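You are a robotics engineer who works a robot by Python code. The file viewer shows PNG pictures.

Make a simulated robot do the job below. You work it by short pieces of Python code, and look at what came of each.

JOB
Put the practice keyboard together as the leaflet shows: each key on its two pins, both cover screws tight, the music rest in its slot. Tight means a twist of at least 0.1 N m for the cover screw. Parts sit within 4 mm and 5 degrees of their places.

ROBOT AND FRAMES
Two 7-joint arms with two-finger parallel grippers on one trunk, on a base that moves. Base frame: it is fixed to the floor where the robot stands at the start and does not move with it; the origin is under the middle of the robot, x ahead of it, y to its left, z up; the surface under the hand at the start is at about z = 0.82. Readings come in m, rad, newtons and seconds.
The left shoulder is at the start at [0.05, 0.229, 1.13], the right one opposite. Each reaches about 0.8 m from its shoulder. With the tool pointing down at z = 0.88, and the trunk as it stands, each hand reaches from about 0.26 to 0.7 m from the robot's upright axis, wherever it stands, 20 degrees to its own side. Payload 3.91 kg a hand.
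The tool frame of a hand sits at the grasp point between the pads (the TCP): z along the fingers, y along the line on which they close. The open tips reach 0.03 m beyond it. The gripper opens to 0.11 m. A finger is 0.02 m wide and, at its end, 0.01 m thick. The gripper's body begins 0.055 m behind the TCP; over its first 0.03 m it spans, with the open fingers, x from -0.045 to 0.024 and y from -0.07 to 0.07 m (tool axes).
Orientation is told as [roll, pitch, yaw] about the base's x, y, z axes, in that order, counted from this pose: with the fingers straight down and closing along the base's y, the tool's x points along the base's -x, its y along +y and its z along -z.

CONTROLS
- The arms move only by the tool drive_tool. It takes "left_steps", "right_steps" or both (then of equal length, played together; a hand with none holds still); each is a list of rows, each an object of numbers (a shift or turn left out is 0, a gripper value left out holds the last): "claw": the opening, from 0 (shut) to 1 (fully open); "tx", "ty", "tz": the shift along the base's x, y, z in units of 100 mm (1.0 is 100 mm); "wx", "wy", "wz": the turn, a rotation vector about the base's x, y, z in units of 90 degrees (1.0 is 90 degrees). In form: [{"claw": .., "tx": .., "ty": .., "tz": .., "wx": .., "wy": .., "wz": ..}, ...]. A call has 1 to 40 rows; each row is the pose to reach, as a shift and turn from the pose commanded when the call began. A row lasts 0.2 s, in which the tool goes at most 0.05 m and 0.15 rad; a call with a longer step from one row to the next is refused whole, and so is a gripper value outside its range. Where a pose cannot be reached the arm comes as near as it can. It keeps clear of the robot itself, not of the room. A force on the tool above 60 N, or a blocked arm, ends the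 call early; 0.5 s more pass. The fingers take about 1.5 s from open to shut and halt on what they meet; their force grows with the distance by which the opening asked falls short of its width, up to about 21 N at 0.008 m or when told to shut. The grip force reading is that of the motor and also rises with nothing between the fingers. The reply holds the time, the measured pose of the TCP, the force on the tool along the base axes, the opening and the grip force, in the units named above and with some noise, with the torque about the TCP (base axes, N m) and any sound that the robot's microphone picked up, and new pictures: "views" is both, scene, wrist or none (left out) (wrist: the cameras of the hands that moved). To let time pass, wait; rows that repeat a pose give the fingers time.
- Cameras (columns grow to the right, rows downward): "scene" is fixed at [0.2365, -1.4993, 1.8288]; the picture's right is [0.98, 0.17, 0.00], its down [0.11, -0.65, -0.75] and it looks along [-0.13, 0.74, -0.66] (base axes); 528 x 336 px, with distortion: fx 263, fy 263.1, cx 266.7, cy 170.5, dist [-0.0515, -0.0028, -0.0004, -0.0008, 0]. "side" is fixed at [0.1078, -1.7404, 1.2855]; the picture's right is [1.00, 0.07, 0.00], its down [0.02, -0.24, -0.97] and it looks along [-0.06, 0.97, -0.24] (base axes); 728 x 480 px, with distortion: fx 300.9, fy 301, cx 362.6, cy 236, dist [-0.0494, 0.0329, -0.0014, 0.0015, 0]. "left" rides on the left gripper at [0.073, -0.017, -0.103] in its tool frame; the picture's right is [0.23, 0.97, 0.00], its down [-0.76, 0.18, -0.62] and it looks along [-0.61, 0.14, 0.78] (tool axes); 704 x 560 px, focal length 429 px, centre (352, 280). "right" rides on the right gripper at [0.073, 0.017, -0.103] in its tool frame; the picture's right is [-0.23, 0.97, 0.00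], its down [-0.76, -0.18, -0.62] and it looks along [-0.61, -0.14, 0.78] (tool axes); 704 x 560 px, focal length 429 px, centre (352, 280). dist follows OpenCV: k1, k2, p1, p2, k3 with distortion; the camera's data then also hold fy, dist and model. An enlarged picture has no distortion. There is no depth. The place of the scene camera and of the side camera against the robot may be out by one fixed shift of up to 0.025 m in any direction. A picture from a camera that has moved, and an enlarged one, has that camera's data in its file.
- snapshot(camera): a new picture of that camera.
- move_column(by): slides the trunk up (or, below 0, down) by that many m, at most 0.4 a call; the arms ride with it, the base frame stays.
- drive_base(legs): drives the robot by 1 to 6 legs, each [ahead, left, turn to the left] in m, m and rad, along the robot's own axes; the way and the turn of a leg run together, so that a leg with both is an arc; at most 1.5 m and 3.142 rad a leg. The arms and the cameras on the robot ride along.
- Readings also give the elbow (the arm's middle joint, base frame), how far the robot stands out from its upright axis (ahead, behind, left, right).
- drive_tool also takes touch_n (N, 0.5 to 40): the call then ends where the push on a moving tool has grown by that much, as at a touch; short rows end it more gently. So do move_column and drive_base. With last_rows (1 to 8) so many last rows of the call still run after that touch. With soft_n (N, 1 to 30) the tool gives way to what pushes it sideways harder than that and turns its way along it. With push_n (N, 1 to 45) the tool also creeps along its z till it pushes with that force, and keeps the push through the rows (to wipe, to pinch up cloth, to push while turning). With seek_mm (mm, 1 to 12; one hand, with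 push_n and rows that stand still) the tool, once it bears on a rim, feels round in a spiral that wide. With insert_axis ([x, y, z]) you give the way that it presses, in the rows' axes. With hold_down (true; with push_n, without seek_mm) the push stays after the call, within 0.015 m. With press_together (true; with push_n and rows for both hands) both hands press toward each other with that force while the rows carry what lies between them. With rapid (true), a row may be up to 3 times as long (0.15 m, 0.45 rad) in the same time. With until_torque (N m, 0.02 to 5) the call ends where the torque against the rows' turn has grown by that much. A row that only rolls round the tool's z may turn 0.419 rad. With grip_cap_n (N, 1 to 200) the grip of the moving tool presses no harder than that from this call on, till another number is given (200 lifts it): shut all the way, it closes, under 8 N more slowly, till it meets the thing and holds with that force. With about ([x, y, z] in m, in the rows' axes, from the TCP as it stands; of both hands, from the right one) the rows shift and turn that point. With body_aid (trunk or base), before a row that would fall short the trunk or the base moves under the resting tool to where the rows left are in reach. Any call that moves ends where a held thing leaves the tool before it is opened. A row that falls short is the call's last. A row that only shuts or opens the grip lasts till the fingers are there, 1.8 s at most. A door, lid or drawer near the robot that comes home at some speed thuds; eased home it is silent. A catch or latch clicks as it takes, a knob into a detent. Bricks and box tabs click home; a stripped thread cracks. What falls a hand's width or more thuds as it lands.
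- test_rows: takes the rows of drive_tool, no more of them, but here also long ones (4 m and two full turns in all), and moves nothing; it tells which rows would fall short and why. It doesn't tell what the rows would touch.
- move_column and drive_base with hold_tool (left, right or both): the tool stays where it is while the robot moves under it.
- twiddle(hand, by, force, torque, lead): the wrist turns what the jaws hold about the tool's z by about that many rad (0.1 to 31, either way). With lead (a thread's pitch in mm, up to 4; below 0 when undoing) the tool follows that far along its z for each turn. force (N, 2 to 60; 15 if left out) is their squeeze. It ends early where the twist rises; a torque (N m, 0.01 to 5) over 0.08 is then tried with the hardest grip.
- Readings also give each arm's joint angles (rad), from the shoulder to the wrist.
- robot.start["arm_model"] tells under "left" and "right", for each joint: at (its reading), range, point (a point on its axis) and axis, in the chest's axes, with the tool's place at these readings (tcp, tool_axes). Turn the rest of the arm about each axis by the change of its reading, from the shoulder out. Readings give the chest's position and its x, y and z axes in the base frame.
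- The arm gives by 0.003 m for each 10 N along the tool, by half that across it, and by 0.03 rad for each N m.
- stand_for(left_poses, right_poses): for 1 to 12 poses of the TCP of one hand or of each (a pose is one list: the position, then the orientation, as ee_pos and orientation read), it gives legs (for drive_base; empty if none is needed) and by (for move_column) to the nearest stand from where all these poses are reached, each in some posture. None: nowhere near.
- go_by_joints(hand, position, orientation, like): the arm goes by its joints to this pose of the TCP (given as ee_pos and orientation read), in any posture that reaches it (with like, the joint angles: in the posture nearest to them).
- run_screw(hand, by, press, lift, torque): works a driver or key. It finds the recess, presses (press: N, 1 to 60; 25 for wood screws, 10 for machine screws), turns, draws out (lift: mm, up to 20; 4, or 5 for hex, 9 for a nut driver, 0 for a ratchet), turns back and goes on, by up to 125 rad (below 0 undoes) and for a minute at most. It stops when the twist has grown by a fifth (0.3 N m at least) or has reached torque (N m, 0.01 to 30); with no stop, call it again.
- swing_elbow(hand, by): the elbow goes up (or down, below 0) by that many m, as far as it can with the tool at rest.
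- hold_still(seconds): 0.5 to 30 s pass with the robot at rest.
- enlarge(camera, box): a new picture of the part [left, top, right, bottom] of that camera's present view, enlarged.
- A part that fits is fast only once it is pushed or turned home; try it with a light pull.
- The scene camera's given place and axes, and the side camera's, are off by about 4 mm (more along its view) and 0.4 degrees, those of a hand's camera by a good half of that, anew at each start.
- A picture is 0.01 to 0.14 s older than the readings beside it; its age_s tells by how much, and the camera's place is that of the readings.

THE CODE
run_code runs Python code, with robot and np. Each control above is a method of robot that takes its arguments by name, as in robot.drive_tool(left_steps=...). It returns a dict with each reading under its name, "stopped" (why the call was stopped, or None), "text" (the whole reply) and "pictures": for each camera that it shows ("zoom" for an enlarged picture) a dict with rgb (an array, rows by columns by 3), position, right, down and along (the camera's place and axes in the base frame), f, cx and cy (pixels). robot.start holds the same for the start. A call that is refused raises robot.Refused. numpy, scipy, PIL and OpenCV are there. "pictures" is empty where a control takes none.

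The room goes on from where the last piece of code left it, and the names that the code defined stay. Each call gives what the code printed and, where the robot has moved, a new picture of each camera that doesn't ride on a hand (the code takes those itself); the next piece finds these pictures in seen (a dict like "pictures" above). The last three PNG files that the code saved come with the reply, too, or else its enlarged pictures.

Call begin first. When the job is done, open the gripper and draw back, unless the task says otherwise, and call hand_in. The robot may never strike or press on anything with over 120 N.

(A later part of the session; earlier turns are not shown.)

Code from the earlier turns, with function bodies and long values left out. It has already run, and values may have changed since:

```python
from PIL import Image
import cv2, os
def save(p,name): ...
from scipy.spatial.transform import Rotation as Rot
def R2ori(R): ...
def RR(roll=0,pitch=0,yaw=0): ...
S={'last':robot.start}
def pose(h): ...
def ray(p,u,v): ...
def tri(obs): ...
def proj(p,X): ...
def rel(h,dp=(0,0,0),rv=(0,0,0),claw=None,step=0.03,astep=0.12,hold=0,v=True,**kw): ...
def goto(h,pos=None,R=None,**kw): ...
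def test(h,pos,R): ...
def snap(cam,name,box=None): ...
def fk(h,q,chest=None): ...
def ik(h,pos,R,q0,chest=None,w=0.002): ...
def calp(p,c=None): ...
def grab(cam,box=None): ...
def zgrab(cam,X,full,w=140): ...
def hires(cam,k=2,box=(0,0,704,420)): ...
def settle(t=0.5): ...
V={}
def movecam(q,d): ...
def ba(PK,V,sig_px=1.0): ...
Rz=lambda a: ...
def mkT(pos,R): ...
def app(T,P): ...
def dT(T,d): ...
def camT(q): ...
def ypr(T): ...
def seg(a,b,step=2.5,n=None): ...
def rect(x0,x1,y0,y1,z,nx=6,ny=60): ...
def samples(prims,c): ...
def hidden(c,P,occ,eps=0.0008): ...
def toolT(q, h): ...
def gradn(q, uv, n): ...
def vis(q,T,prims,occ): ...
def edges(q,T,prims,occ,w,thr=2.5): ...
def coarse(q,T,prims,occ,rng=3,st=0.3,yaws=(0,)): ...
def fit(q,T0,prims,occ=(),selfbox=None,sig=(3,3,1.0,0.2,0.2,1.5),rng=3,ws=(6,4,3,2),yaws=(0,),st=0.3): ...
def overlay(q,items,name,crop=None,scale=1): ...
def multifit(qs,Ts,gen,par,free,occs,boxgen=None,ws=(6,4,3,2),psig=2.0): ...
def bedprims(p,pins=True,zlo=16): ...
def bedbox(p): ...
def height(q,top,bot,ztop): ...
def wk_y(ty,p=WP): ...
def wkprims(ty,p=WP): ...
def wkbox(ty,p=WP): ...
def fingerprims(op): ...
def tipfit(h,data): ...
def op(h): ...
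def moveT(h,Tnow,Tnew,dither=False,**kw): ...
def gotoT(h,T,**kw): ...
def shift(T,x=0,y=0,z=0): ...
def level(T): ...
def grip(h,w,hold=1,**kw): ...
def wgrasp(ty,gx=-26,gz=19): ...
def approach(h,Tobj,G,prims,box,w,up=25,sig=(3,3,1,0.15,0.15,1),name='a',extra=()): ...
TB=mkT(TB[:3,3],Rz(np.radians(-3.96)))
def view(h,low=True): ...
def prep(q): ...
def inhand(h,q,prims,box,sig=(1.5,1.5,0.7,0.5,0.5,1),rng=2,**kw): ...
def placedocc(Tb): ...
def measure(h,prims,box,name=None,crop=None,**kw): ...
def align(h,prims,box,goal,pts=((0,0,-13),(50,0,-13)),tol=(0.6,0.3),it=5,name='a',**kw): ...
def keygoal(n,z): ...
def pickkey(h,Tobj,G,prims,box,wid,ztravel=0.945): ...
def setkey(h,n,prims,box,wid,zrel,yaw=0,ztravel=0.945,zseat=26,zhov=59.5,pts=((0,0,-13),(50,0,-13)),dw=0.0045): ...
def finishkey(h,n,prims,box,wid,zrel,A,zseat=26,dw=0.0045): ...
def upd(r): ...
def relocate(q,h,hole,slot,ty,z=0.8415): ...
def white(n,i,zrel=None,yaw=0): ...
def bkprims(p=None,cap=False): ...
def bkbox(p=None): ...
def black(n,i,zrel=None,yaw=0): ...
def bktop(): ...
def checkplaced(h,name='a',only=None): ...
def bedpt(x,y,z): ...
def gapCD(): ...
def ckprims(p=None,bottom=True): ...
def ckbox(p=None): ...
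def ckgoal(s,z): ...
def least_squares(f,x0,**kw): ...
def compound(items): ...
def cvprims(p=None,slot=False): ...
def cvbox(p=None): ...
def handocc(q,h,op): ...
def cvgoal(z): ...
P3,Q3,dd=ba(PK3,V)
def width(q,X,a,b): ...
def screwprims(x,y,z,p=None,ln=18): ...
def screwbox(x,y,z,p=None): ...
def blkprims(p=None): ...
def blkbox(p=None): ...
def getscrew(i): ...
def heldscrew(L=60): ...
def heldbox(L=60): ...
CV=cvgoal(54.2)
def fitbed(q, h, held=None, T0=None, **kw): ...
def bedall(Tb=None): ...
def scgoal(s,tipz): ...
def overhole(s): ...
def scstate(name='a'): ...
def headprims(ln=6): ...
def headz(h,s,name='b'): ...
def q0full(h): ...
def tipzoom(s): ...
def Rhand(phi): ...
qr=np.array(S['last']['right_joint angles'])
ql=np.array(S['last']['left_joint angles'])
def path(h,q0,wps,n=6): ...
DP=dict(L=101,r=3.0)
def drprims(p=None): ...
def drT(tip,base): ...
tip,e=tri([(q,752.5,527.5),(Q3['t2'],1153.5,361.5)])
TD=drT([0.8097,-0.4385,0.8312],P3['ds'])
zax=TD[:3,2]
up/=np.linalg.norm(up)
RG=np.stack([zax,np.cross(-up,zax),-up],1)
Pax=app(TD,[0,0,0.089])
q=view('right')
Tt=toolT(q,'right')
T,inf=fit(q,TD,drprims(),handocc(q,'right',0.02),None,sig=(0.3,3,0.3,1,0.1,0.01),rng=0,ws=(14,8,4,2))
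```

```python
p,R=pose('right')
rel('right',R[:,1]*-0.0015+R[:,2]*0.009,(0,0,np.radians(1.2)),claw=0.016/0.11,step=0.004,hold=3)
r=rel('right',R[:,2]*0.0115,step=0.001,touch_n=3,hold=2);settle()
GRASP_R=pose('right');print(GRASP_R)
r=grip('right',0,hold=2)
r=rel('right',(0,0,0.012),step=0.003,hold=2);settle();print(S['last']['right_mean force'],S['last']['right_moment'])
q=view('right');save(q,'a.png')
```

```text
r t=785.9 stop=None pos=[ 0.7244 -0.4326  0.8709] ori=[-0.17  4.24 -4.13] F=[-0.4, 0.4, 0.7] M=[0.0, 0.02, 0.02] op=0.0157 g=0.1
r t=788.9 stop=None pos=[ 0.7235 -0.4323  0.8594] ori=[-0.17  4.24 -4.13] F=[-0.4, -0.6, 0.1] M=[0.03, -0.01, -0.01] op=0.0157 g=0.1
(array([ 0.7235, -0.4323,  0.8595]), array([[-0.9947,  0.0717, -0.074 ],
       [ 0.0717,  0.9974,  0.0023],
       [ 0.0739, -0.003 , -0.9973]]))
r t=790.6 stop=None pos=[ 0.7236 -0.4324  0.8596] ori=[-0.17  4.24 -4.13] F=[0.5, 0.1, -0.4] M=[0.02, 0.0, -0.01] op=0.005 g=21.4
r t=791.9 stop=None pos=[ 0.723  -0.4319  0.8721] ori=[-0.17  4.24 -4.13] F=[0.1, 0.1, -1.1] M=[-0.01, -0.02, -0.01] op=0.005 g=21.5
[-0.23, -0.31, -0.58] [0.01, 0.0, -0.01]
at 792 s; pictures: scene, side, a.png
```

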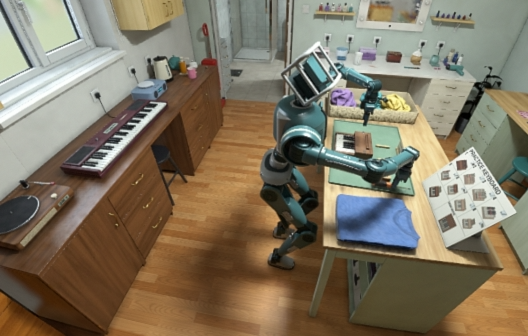

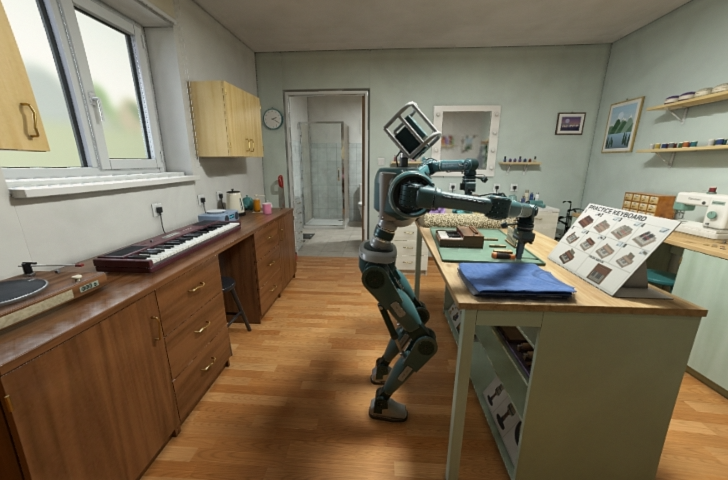

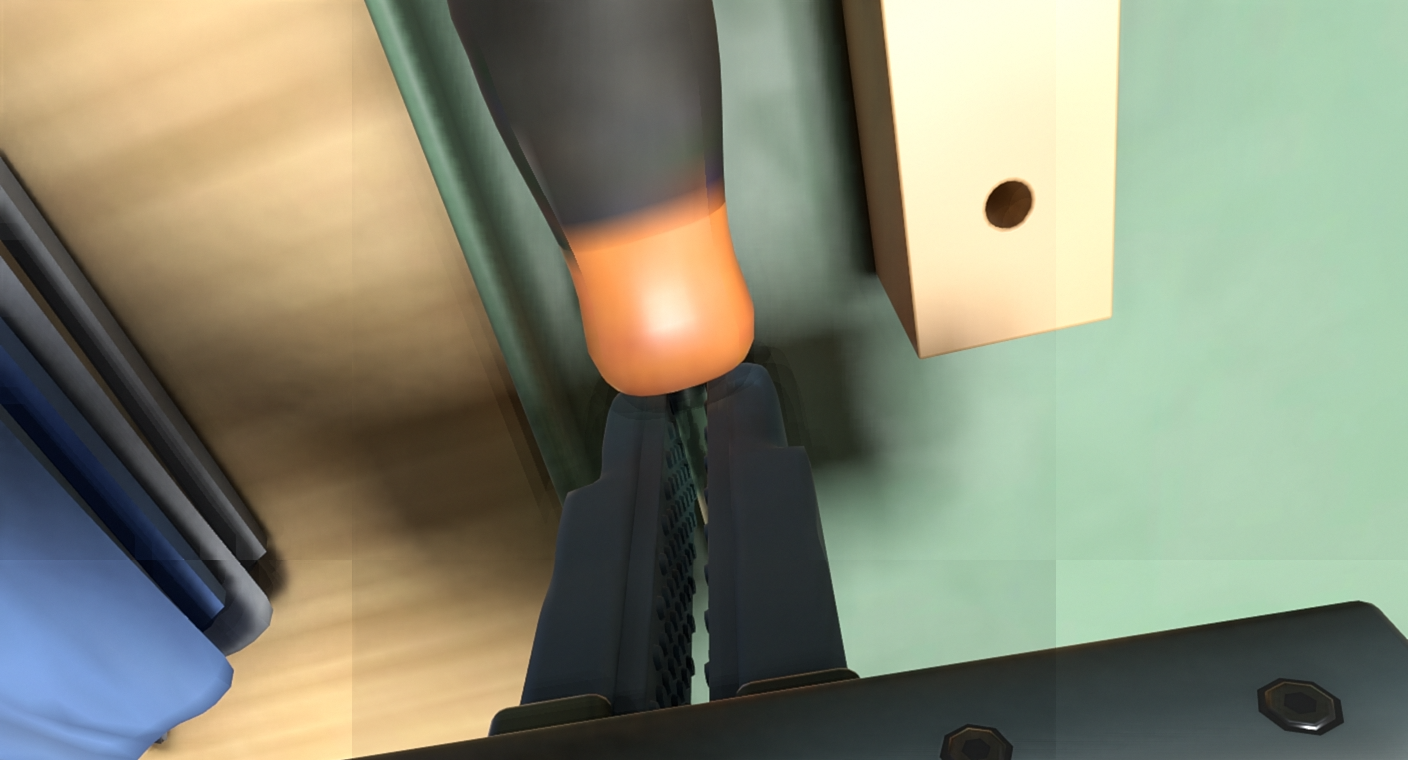

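```python
def safego(h,P,R,**kw):
    t=test(h,P,R);assert t.startswith('every'),t
    return goto(h,P,R,**kw)
safego('right',[0.715,-0.432,0.97],None or pose('right')[1],step=0.015,v=False)
safego('right',[0.62,-0.45,1.0],RR(0,0,-90),astep=0.1)
r=safego('right',[0.56,-0.42,0.98],Rhand(90),astep=0.08,hold=2);settle();print(r['right_joint angles'],r['right_elbow'])
q=view('right');save(q,'a.png')
z=robot.enlarge(camera='side',box=[440,170,560,260]);save(z['pictures']['zoom'],'b.png')
```

```text
r t=797.8 stop=None pos=[ 0.6212 -0.4492  0.9998] ori=[ -0.11   0.   -89.78] F=[-0.5, -0.4, -0.6] M=[-0.01, 0.02, -0.02] op=0.005 g=20.7
r t=802.6 stop=None pos=[ 0.5591 -0.4211  0.9803] ori=[ -80.56   89.73 -170.91] F=[-0.9, 0.1, -0.5] M=[-0.03, -0.02, 0.0] op=0.005 g=21.1
[0.661, 0.939, -0.983, 1.96, -0.531, 0.698, -1.56] [0.3524, -0.8283, 0.988]
at 803 s; pictures: scene, side, a.png, b.png
```

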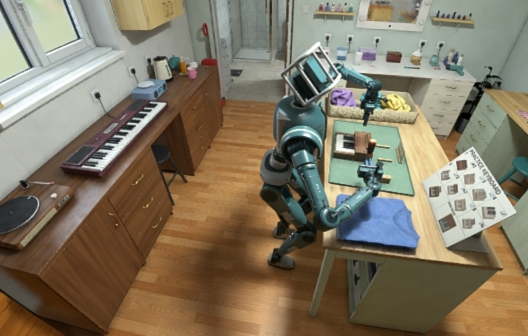

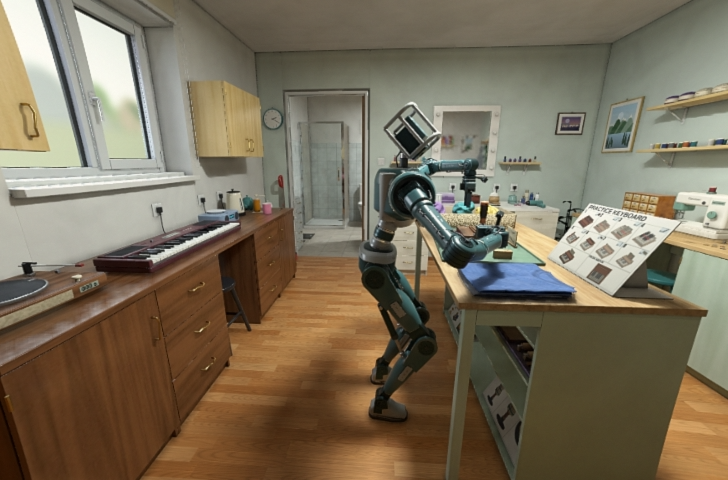

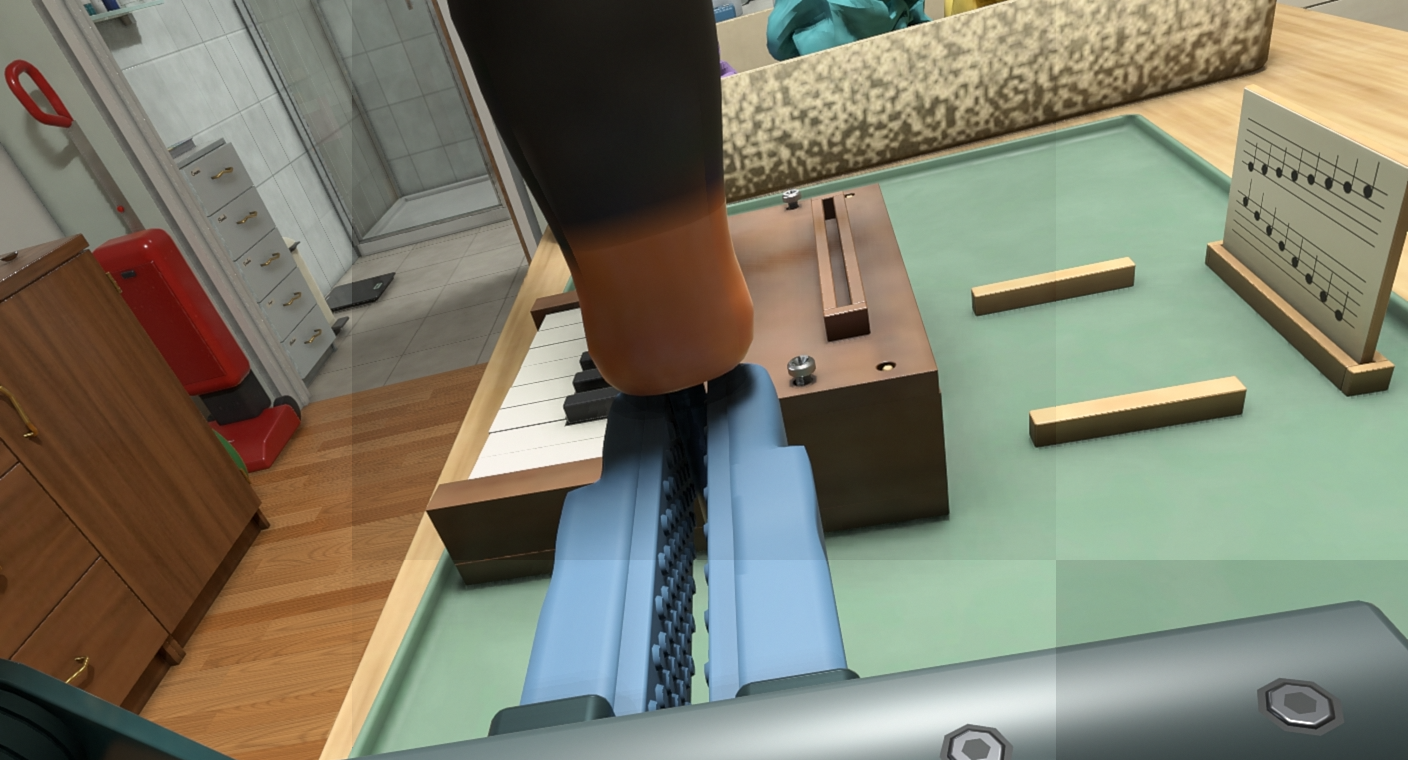

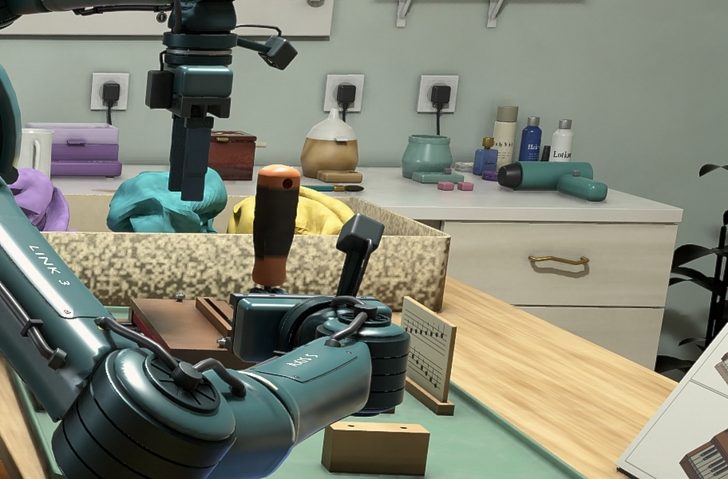

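```python
pr,Rr_=pose('right')
TDh=drT(pr+Rr_@np.array([-0.089,0,0.021]),pr+Rr_@np.array([0.02,0,0.021]));print(ypr(TDh))
def drlow(): return [('cyl',0,0,z,z+11,3.0) for z in range(14,70,13)]
goto('left',[0.56,-0.2,1.16],RR(0,0,200),v=False)
safego('left',[0.575,-0.33,1.15],RR(0,0,265),hold=2);settle();V['h1']=view('left')
safego('left',[0.63,-0.39,1.15],RR(0,0,180),hold=2);settle();V['h2']=view('left')
for n,f in(('h1','a'),('h2','b')): overlay(V[n],[(TDh,drlow(),[],(255,0,0))],f,crop=(352,0,1056,700))
```

```text
[ 558.9  -400.27  891.18] rpy [-0.04  0.21 -0.  ]
l t=807.1 stop=None pos=[ 0.5753 -0.3309  1.1504] ori=[ -0.11   0.23 -95.05] F=[-0.1, 0.2, 0.0] M=[0.0, 0.01, 0.03] op=0.0549 g=0.1
l t=810.6 stop=None pos=[ 0.6313 -0.3893  1.1503] ori=[   0.46   -0.17 -179.68] F=[0.1, 0.3, -0.6] M=[-0.01, -0.01, -0.02] op=0.0549 g=0.0
at 811 s; pictures: scene, side, a.png, b.png
```

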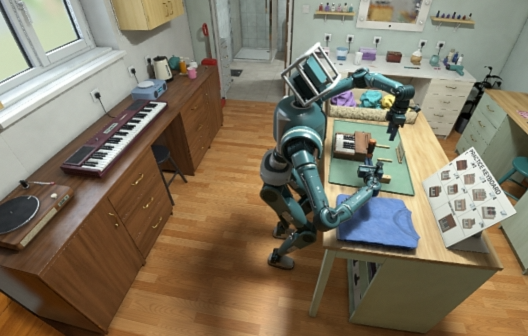

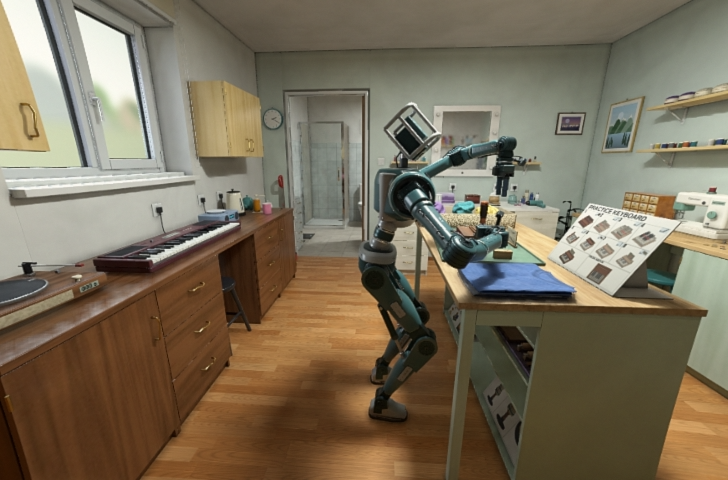

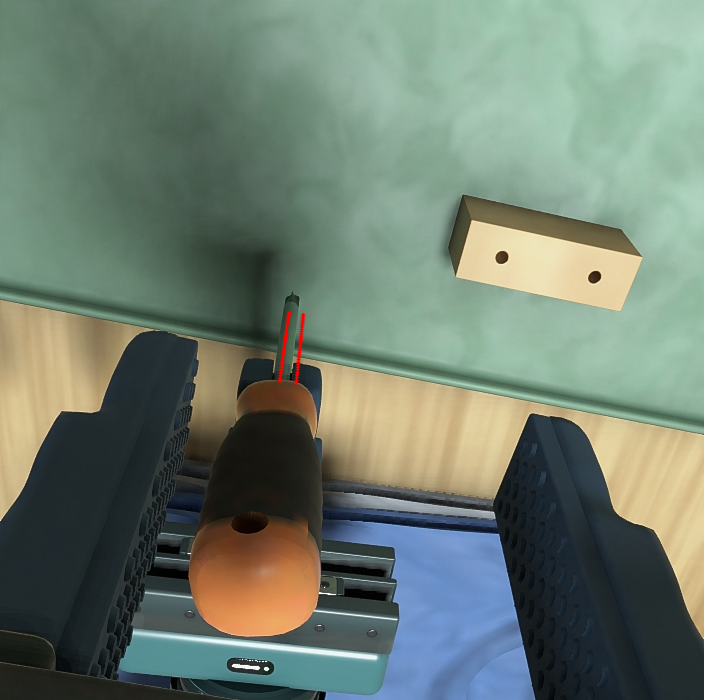

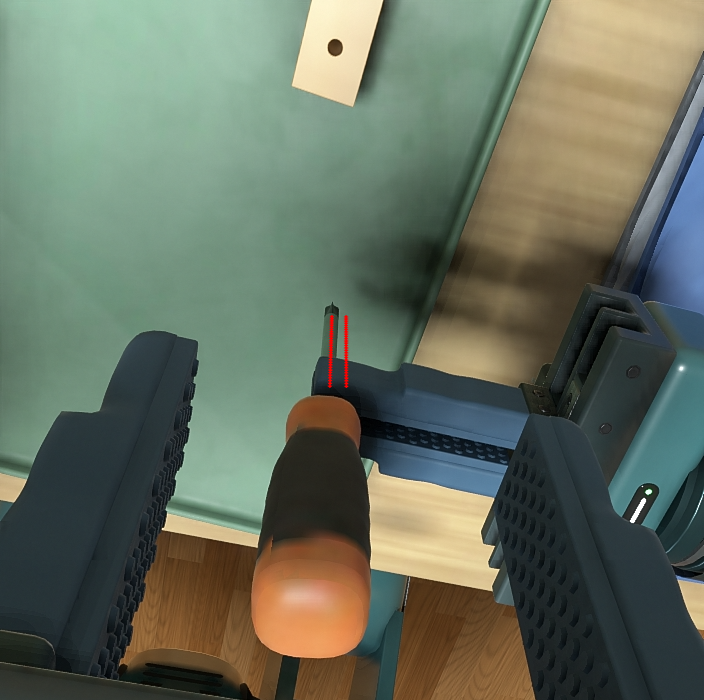

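```python
def plane(q,a,b):
    o,d1=ray(q,*a);_,d2=ray(q,*b);n=np.cross(d1,d2);return o,n/np.linalg.norm(n)
def axis2(pa,pb):
    (o1,n1),(o2,n2)=pa,pb;d=np.cross(n1,n2);d/=np.linalg.norm(d);d*=np.sign(d[2])
    at=lambda z:np.linalg.solve(np.array([n1,n2,[0,0,1]]),[n1@o1,n2@o2,z]);return at,d
pa=plane(V['h1'],(644.7,292),(607.3,578));pb=plane(V['h2'],(684.3,302),(662.7,610))
at,d=axis2(pa,pb);print(at(0.89),at(1.08),d)
print('tip',tri([(V['h1'],644.7,291.5),(V['h2'],684.3,301.5)]))
for q,uv in((V['h1'],(629,405)),(V['h2'],(675,425))):
    print(proj(q,at(1.0)),uv)
print('butt dia',width(V['h1'],at(1.08),(541,570),(673,585)),width(V['h2'],at(1.08),(603,605),(722,615)))
print(proj(V['h1'],np.array([at(z) for z in(1.07,1.08,1.09,1.10)])))
```

```text
[ 0.5563 -0.3976  0.89  ] [ 0.5574 -0.3943  1.08  ] [0.0056 0.0174 0.9998]
tip (array([ 0.5566, -0.398 ,  0.8856]), [0.0005941966979833218, 0.0005941966979832674])
[628.9113 412.7373] (629, 405)
[675.0591 433.7691] (675, 425)
butt dia 33.96393137507319 31.365263596220903
[[612.7021 536.69  ]
 [609.714  559.5397]
 [606.5009 584.1108]
 [603.0362 610.6054]]
at 811 s; pictures: none, as the robot has not moved
```

```python
zt=-d;xt=np.array([1.,0,0])-zt*zt[0];xt/=np.linalg.norm(xt);RL=np.stack([xt,np.cross(zt,xt),zt],1);print(np.degrees(R2ori(RL)))
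safego('left',at(1.15),RL,claw=0.05/0.11,hold=1,v=False)
goto('left',at(1.135),RL,hold=2);settle()
def axisview(name):
    q=view('left');Tt=toolT(q,'left');im=q['rgb'].copy()
    for zz in np.arange(-0.04,0.27,0.004):
        u=proj(q,app(Tt,[0,0.0003,zz]));cv2.circle(im,(int(u[0]*16-8),int(u[1]*16-8)),14,(255,0,0),-1,cv2.LINE_AA,4)
    Image.fromarray(cv2.resize(im[150:700,500:900],None,fx=2,fy=2,interpolation=cv2.INTER_CUBIC)).save(name+'.png');return q
q=axisview('a');print(q['position'],toolT(q,'left')[:3,3],at(toolT(q,'left')[2,3]))
```

```text
[  0.9975  -0.3191 179.9944]
l t=812.9 stop=None pos=[ 0.5575 -0.3927  1.135 ] ori=[  1.03  -0.29 179.97] F=[0.1, 0.6, -1.3] M=[-0.02, 0.04, 0.0] op=0.0497 g=0.0
[ 0.6301 -0.3734  1.237 ] [ 0.5574 -0.3919  1.1352] [ 0.5577 -0.3933  1.1352]
at 813 s; pictures: scene, side, a.png
```

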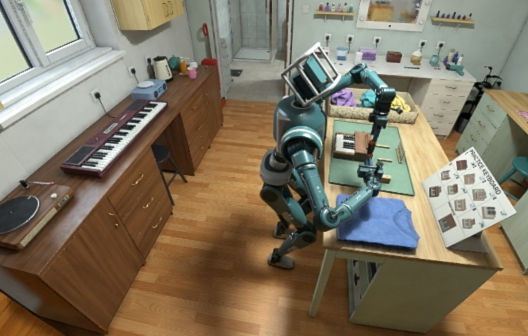

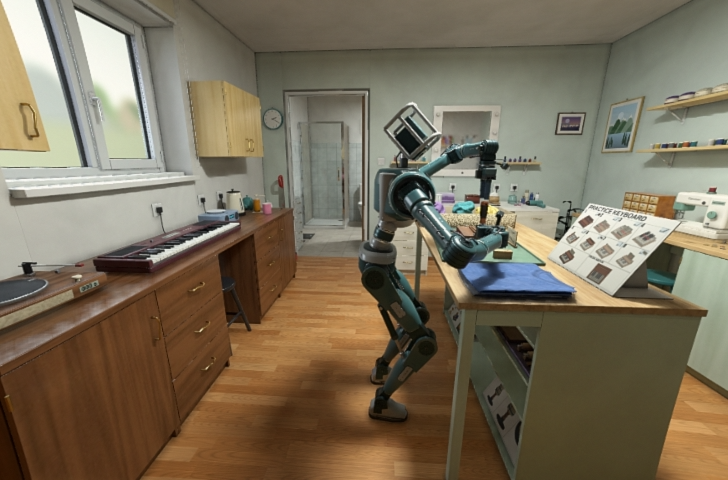

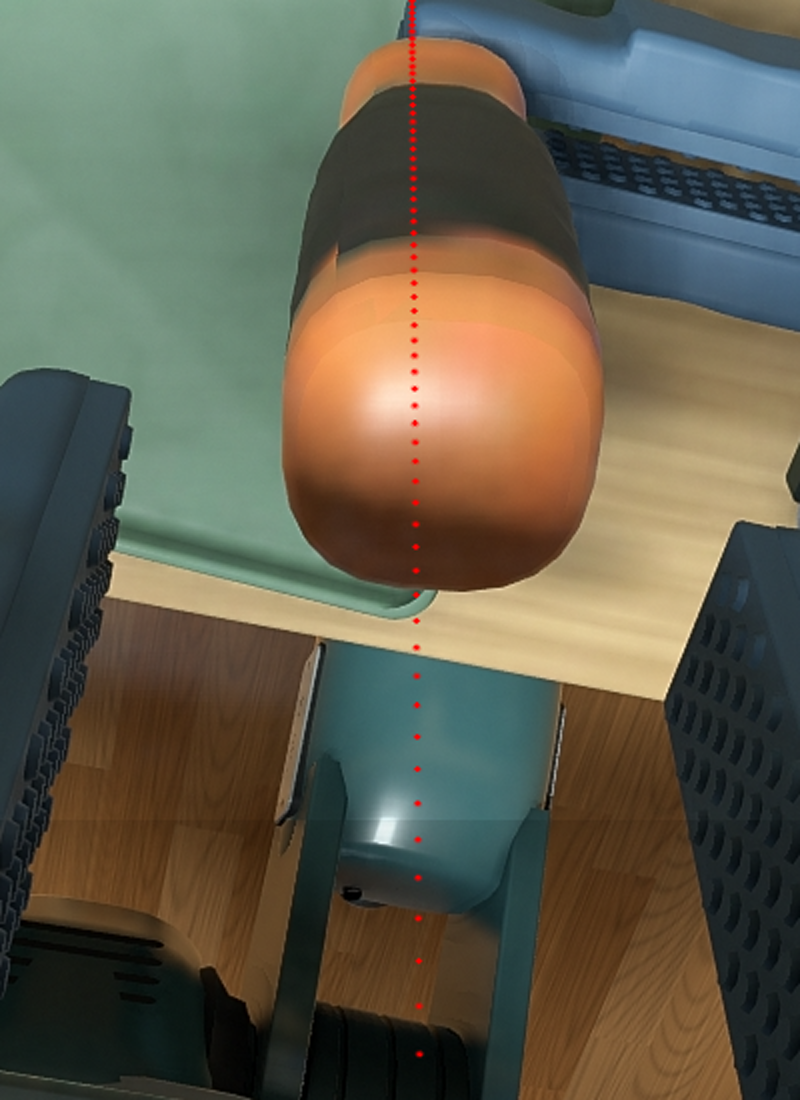

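```python
rel('left',np.array([0,-0.0028,0])+zt*0.004,hold=1,v=False)
r=rel('left',zt*0.078,step=0.006,touch_n=4,hold=2);settle()
def axisview(name):
    q=view('left');Tt=toolT(q,'left');im=q['rgb'].copy()
    for zz in np.arange(-0.04,0.20,0.004):
        u=proj(q,app(Tt,[0,0.0003,zz]));cv2.circle(im,(int(u[0]*16-8),int(u[1]*16-8)),14,(255,0,0),-1,cv2.LINE_AA,4)
    Image.fromarray(cv2.resize(im[100:760,480:940],None,fx=1.6,fy=1.6,interpolation=cv2.INTER_CUBIC)).save(name+'.png');return q
q=axisview('a')
qr_=calp(grab('right',[176,0,528,280]));save(qr_,'b.png')
z=robot.enlarge(camera='side',box=[455,170,525,240]);save(z['pictures']['zoom'],'c.png')
```

```text
l t=817.7 stop=None pos=[ 0.5559 -0.3986  1.0537] ori=[  1.03  -0.29 179.97] F=[0.3, 0.9, 1.2] M=[0.02, -0.02, -0.02] op=0.0497 g=0.1
at 818 s; pictures: scene, side, a.png, b.png, c.png
```

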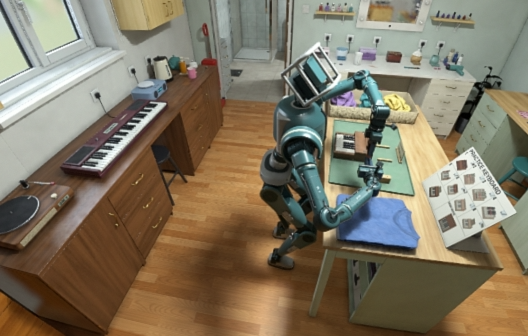

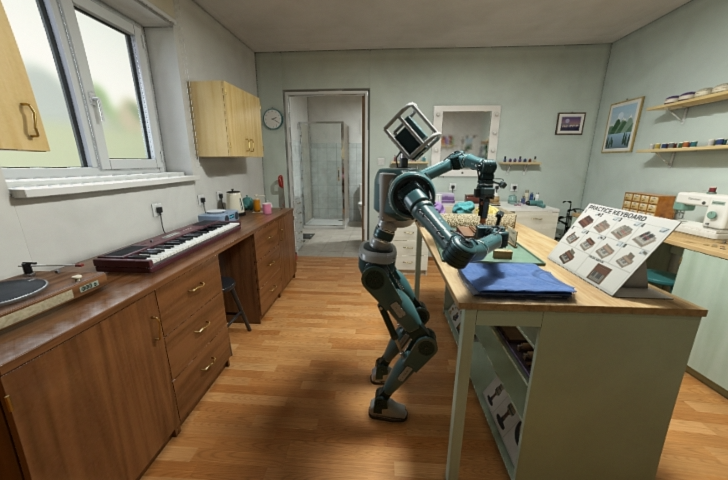

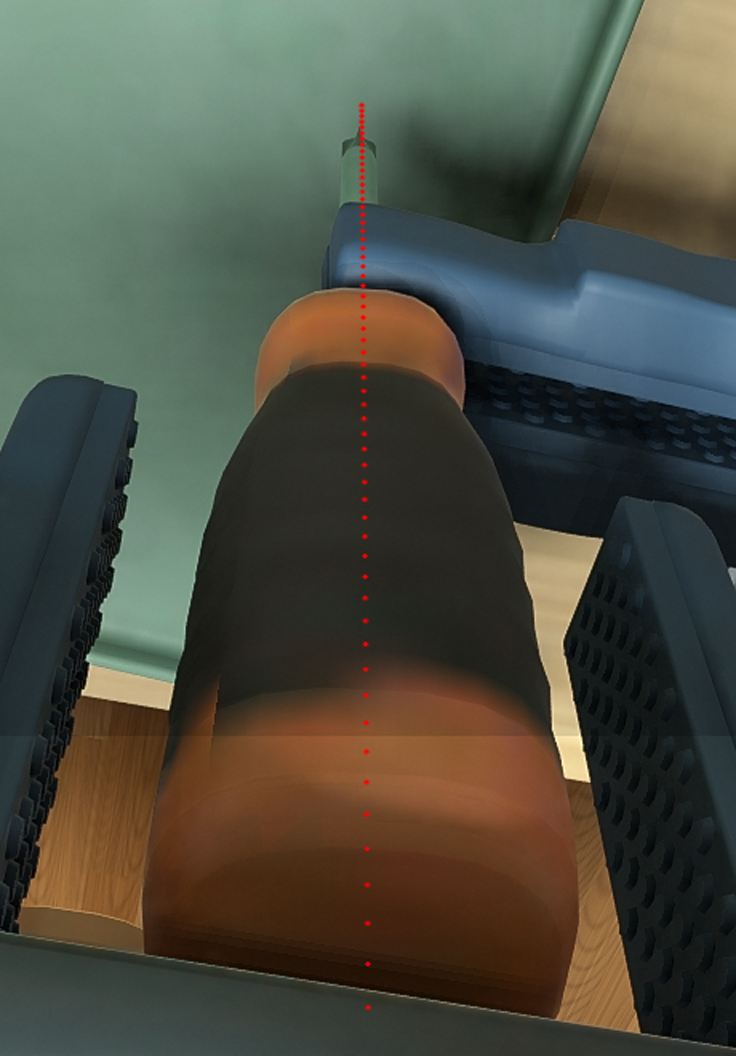

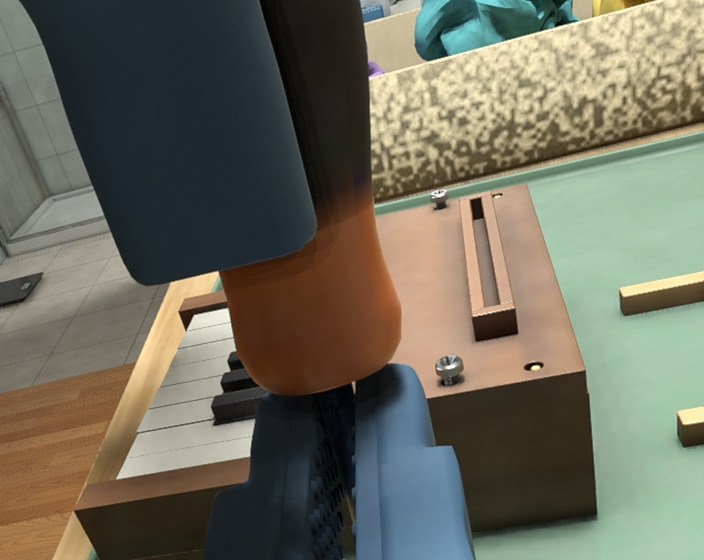

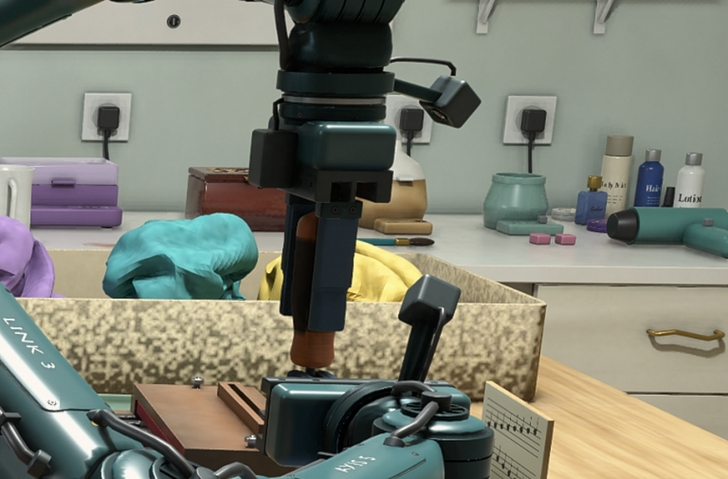

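```python
def ony(q,u,v,y):
    o,d=ray(q,u,v);return o+d*(y-o[1])/d[1]
z=qr_;ya=pose('right')[0][1]+0.0235
print('handle',(ony(z,228,290,ya)+ony(z,394,255,ya))/2,(ony(z,232,335,ya)+ony(z,401,318,ya))/2)
# finger: silhouette edges; left edge is its outer face, right edge its inner (pad) side
print('finger left',ony(z,122,255,ya-0.034),ony(z,60,100,ya-0.035),'right',ony(z,313,205,ya-0.026),ony(z,277,50,ya-0.026))
print(z['position'],pose('left')[0],pose('right')[0])
```

```text
handle [ 0.5602 -0.3977  1.0098] [ 0.5589 -0.3977  1.0015]
finger left [ 0.5453 -0.4317  1.0281] [ 0.5457 -0.4327  1.0436] right [ 0.5659 -0.4237  1.0261] [ 0.5662 -0.4237  1.0417]
[ 0.5763 -0.5246  1.0534] [ 0.556  -0.3985  1.0538] [ 0.5592 -0.4212  0.9803]
at 818 s; pictures: none, as the robot has not moved
```

```python
def tiptool(q,uv,zs):
    o,d=ray(q,*uv);Ti=np.linalg.inv(toolT(q,'left'));o=app(Ti,o);d=Ti[:3,:3]@d
    return [((o+d*(zz-o[2])/d[2])*1000).round(1) for zz in zs]
zz=calp(grab('left',[322,66,382,114]));save(zz,'a.png')
print(tiptool(q,(704.4,180),(0.160,0.163,0.166)))
```

```text
[array([  4.9,  -1.4, 160. ]), array([  4.1,  -1.2, 163. ]), array([  3.3,  -1.1, 166. ])]
at 818 s; pictures: a.png
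```

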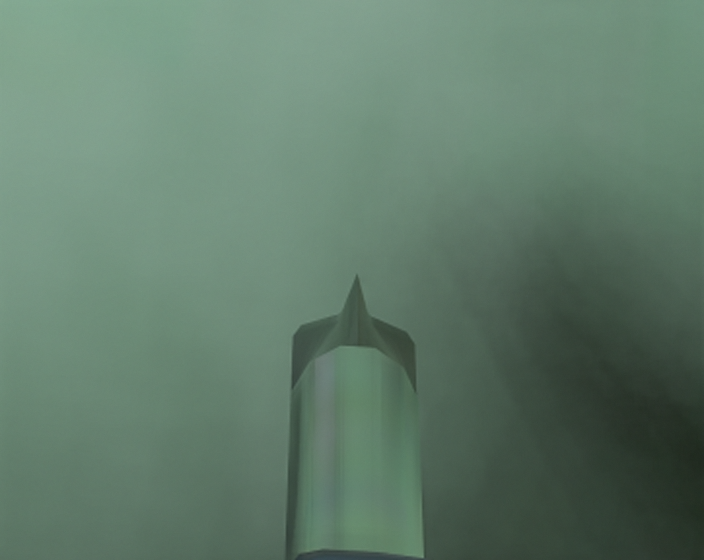

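```python
rel('left',(0.003,0.0004,0),hold=3);settle()
zz=calp(grab('left',[322,66,382,114]));save(zz,'a.png')
z=calp(grab('right',[176,0,528,280]));save(z,'b.png')
```

```text
l t=819.1 stop=None pos=[ 0.5599 -0.3969  1.0527] ori=[  1.03  -0.29 179.97] F=[-0.9, 0.1, -0.5] M=[-0.01, -0.05, -0.01] op=0.0497 g=0.0
at 820 s; pictures: scene, side, a.png, b.png
```

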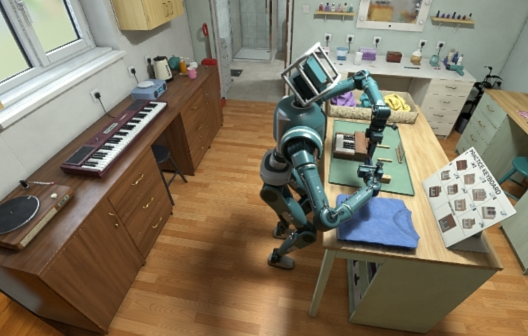

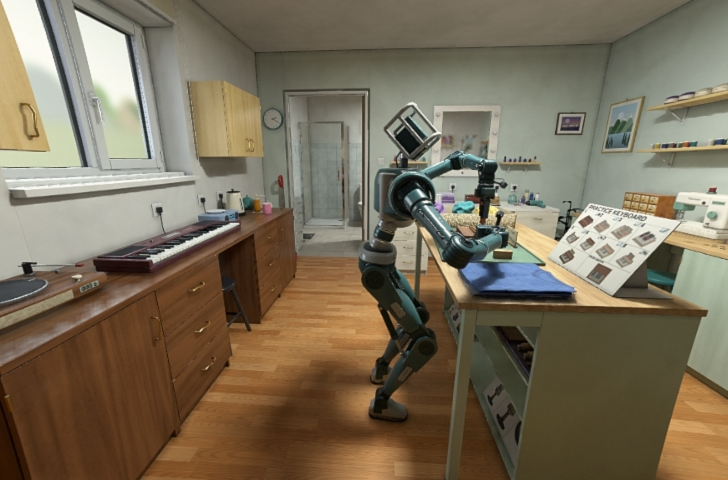

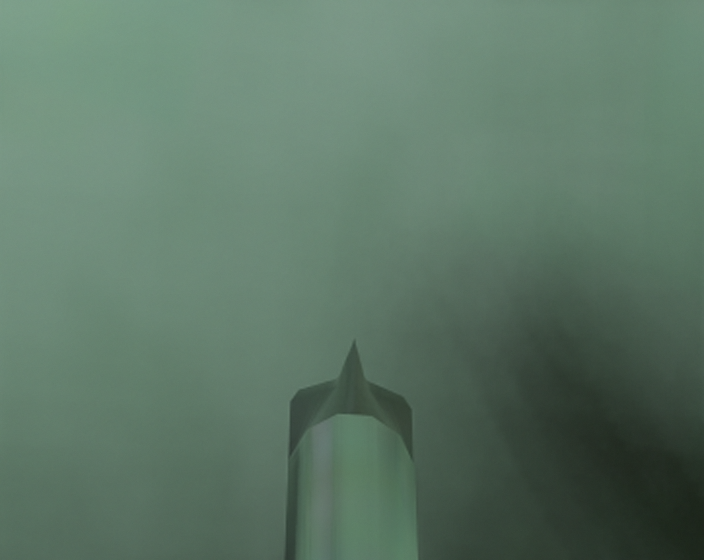

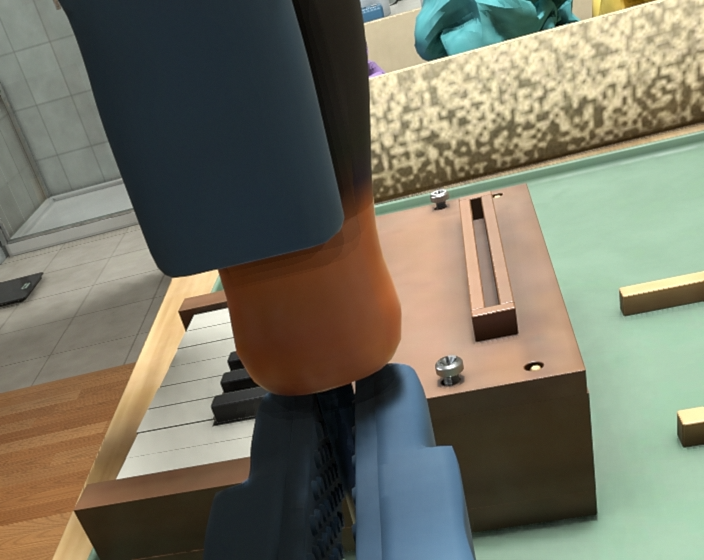

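```python
print(tiptool(zz,(351.5,397),(0.155,0.158,0.161)))
r=grip('left',0,hold=3);settle();print(S['last']['left_mean force'],S['last']['right_mean force'])
HAND_L=pose('left');HAND_R=pose('right')
assert 0.025<op('left')<0.036
r=grip('right',0.03,hold=3)
rel('right',(0,-0.07,0),step=0.015,hold=1);settle();print(S['last']['left_mean force'])
zz=calp(grab('left',[322,66,382,114]));save(zz,'a.png')
q=view('right');save(q,'b.png')
```

```text
[array([  0.8,  -0.6, 155. ]), array([ -0. ,  -0.4, 158. ]), array([ -0.9,  -0.2, 161. ])]
l t=821.0 stop=None pos=[ 0.5599 -0.3969  1.0528] ori=[  1.03  -0.29 179.97] F=[-0.2, 0.3, -0.7] M=[0.0, 0.0, -0.03] op=0.0289 g=21.5
[0.44, 0.62, 0.26] [0.22, -0.18, -0.73]
r t=822.9 stop=None pos=[ 0.5591 -0.4213  0.9802] ori=[ -77.23   89.73 -167.48] F=[0.8, 0.5, -0.7] M=[0.03, -0.01, 0.01] op=0.0302 g=0.0
r t=824.3 stop=None pos=[ 0.5596 -0.4902  0.9809] ori=[ -74.43   89.55 -164.67] F=[0.1, 0.6, -0.8] M=[0.0, 0.02, 0.0] op=0.0302 g=0.0
[-0.04, -0.16, 0.07]
at 825 s; pictures: scene, side, a.png, b.png
```

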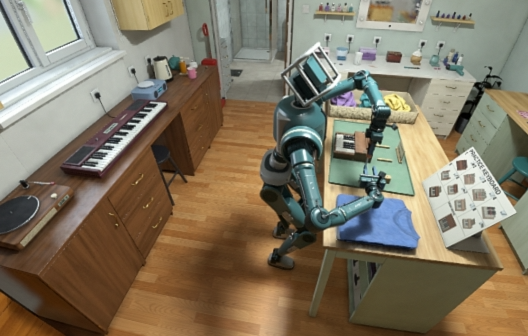

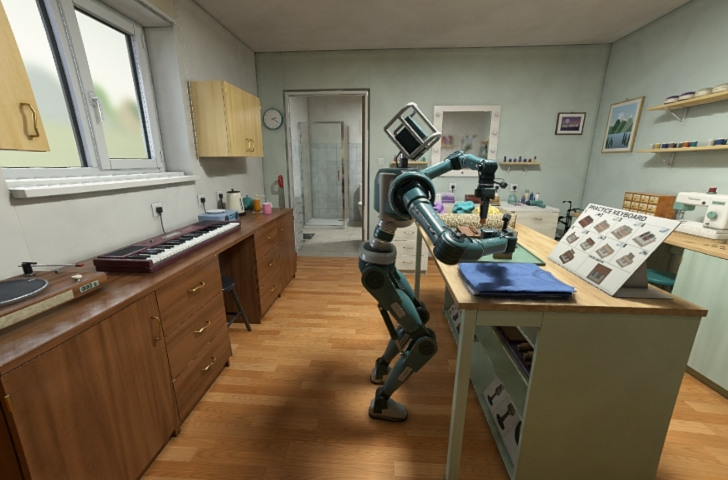

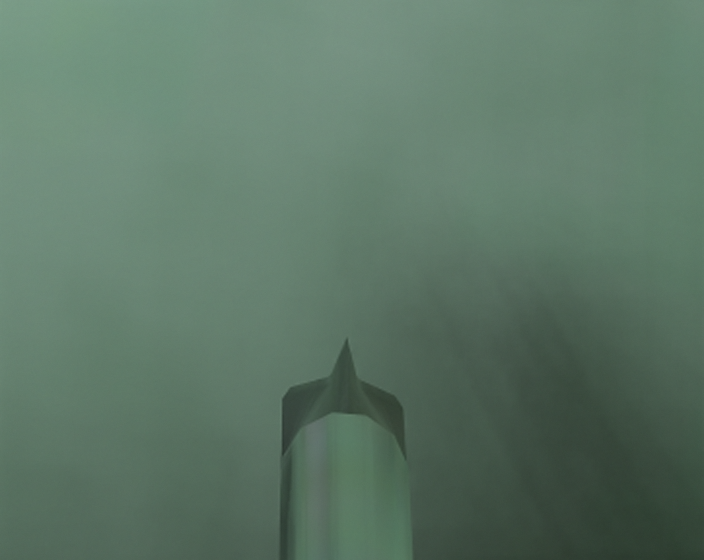

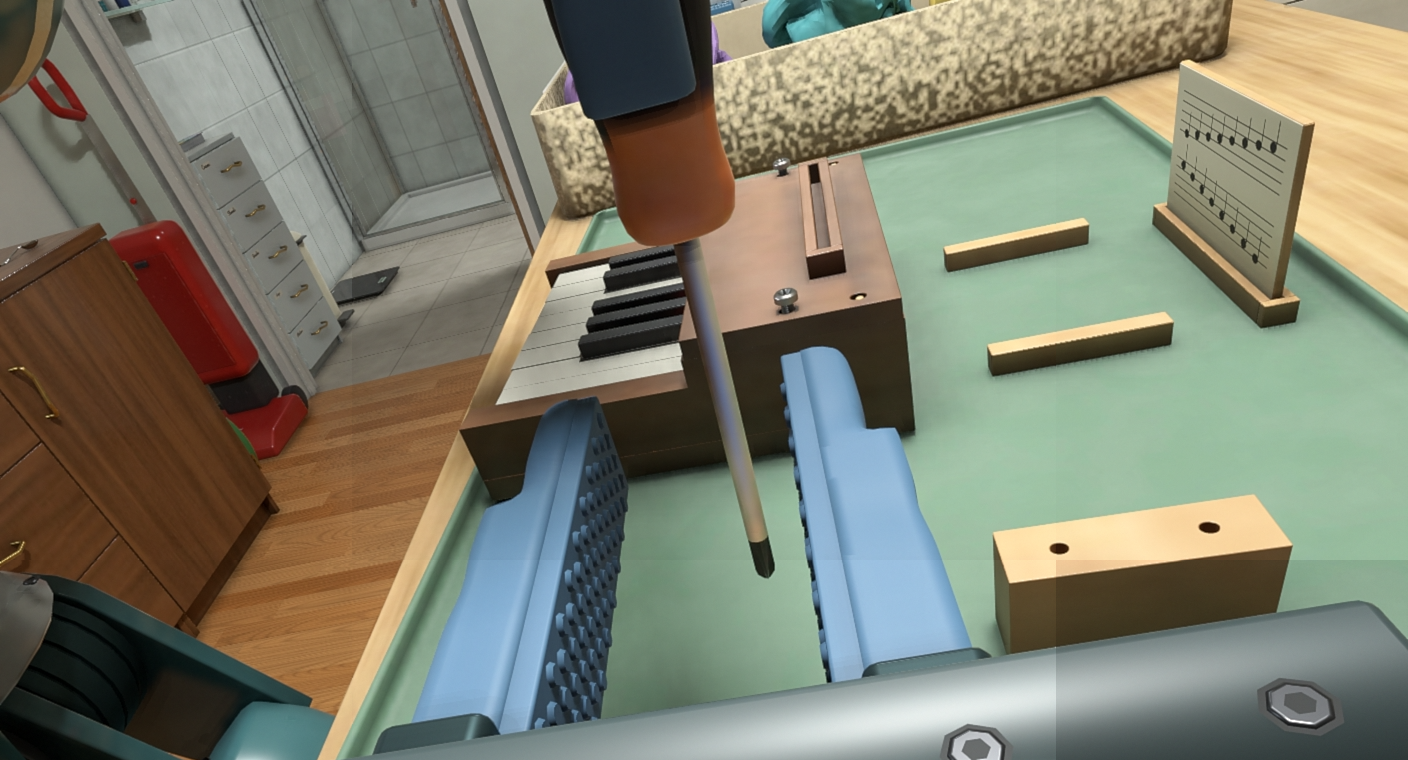

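```python
pl,Rl=pose('left');ytip=(pl+Rl@np.array([0,-0.0008,0.163]))[1]
X=ony(q,768.5,577.5,ytip);print(X,Rl.T@(X-pl))
Tb,inf,oc=fitbed(q,'right',sig=(4,4,3,0.4,0.4,1),rng=4,ws=(8,5,3,2));print(ypr(Tb),inf)
print(tiptool(zz,(343.5,396),(0.155,0.158,0.161)))
TIPV=np.array([0,-0.0008,0.1635])
RD=RR(0,0,180)
def overscrew(s,h=0.012,R=RD):
    X=app(TB@CV,[0.038,s*0.105,0.0085+h]);return X-R@TIPV
rel('left',(0,0,0.055),step=0.015,v=False)
P=overscrew(-1);print(P)
safego('left',P+[0,0,0.025],RD,v=False);goto('left',P,RD,step=0.008,touch_n=3,hold=2);settle()
print(S['last']['left_joint angles'])
zl=calp(grab('left',[302,50,402,130]));save(zl,'a.png')
fr=grab('right');zr=calp(zgrab('right',app(TB@CV,[0.038,-0.105,0.012]),fr,90));save(zr,'b.png')
```

```text
[ 0.5594 -0.3991  0.892 ] [ 0.0003 -0.0008  0.1603]
[ 549.54 -112.22  841.48] rpy [ 0.32  0.03 -3.91] {'n': 349, 'of': 309, 'med': 0.54, 'sd': array([0.23, 1.56, 0.57, 0.1 , 0.21, 0.08])}
[array([  0.7,  -1. , 155. ]), array([ -0.1,  -0.8, 158. ]), array([ -0.9,  -0.7, 161. ])]
[ 0.5798 -0.2195  1.0804]
l t=829.2 stop=None pos=[ 0.5805 -0.2224  1.08  ] ori=[  0.     0.06 179.91] F=[-0.5, -0.2, -0.9] M=[-0.01, 0.0, 0.02] op=0.0291 g=20.8
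[2.075, 0.672, -1.759, 1.871, -1.161, 1.583, 1.161]
at 830 s; pictures: scene, side, a.png, b.png
```

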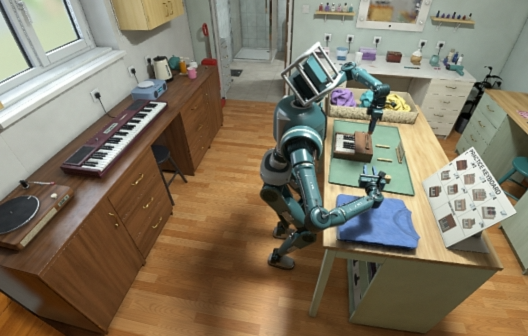

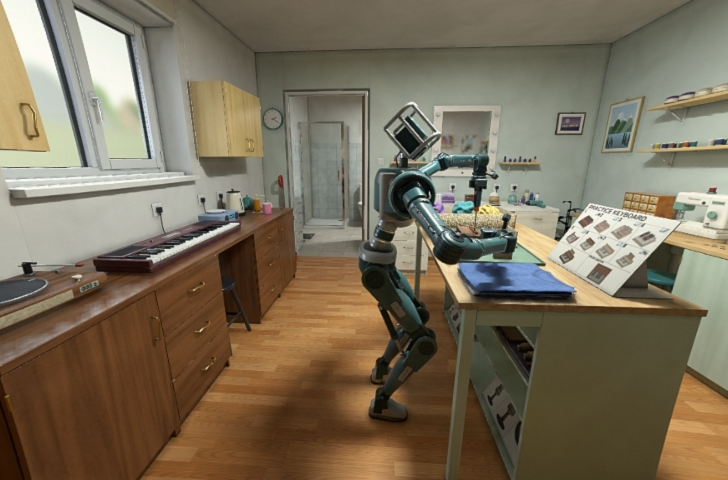

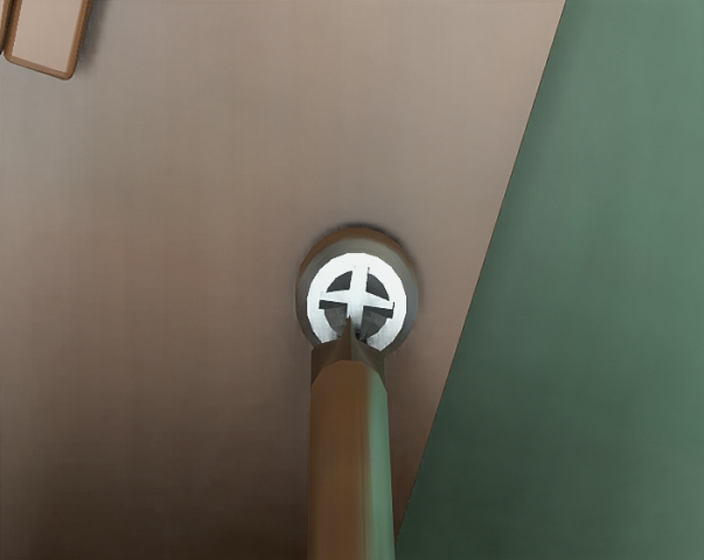

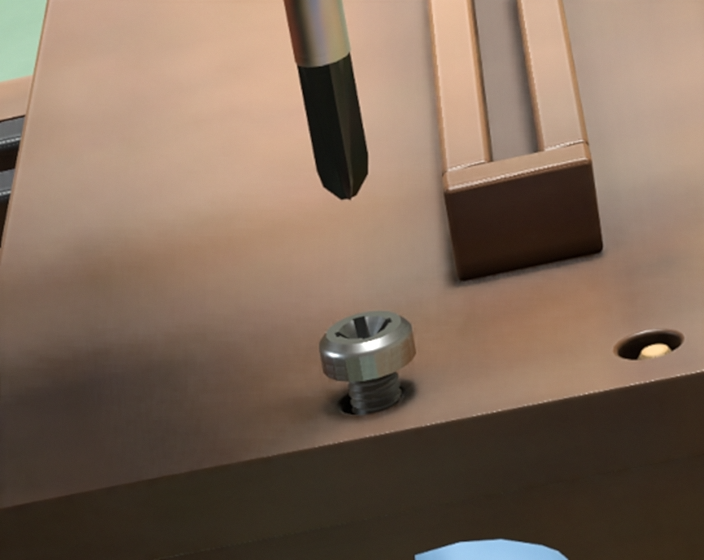

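```python
import inspect
r=upd(robot.hold_still(seconds=0.5))
print(r['text'])
print(TIPV)
```

```text
time: 830.3
left_ee_pos: [0.5805, -0.2222, 1.0799]
left_orientation: [0.0, 0.001, 3.14]
left_ft_force: [0.7, -0.2, 0.1]
left_mean force: [0.05, 0.12, -0.93]
left_moment: [0.03, 0.01, 0.05]
left_opening: 0.0291
left_grasp_force: 21.3
left_joint angles: [2.075, 0.672, -1.759, 1.871, -1.161, 1.583, 1.161]
left_elbow: [0.4429, 0.0484, 1.2575]
right_ee_pos: [0.5591, -0.4907, 0.9805]
right_orientation: [-1.339, 1.566, -2.915]
right_ft_force: [1.4, 0.4, -0.2]
right_mean force: [-0.06, -0.18, -0.1]
right_moment: [0.0, 0.07, -0.01]
right_opening: 0.0302
right_grasp_force: 0.1
right_joint angles: [0.557, 1.087, -0.855, 1.918, -0.405, 0.881, -1.66]
right_elbow: [0.3173, -0.8563, 1.0122]
trunk travel left (down, up): [-0.357, 0.146]
robot x, y, heading: [0.1675, -0.3572, 0.003]
stands out: [0.511, 0.295, 0.47, 0.568]
chest position: [0.1713, -0.3609, 1.139]
chest axes: [[1.0, 0.0017, -0.0001], [-0.0017, 1.0, 0.0], [0.0001, 0.0, 1.0]]
[ 0.     -0.0008  0.1635]
at 830 s; pictures: scene, side
```

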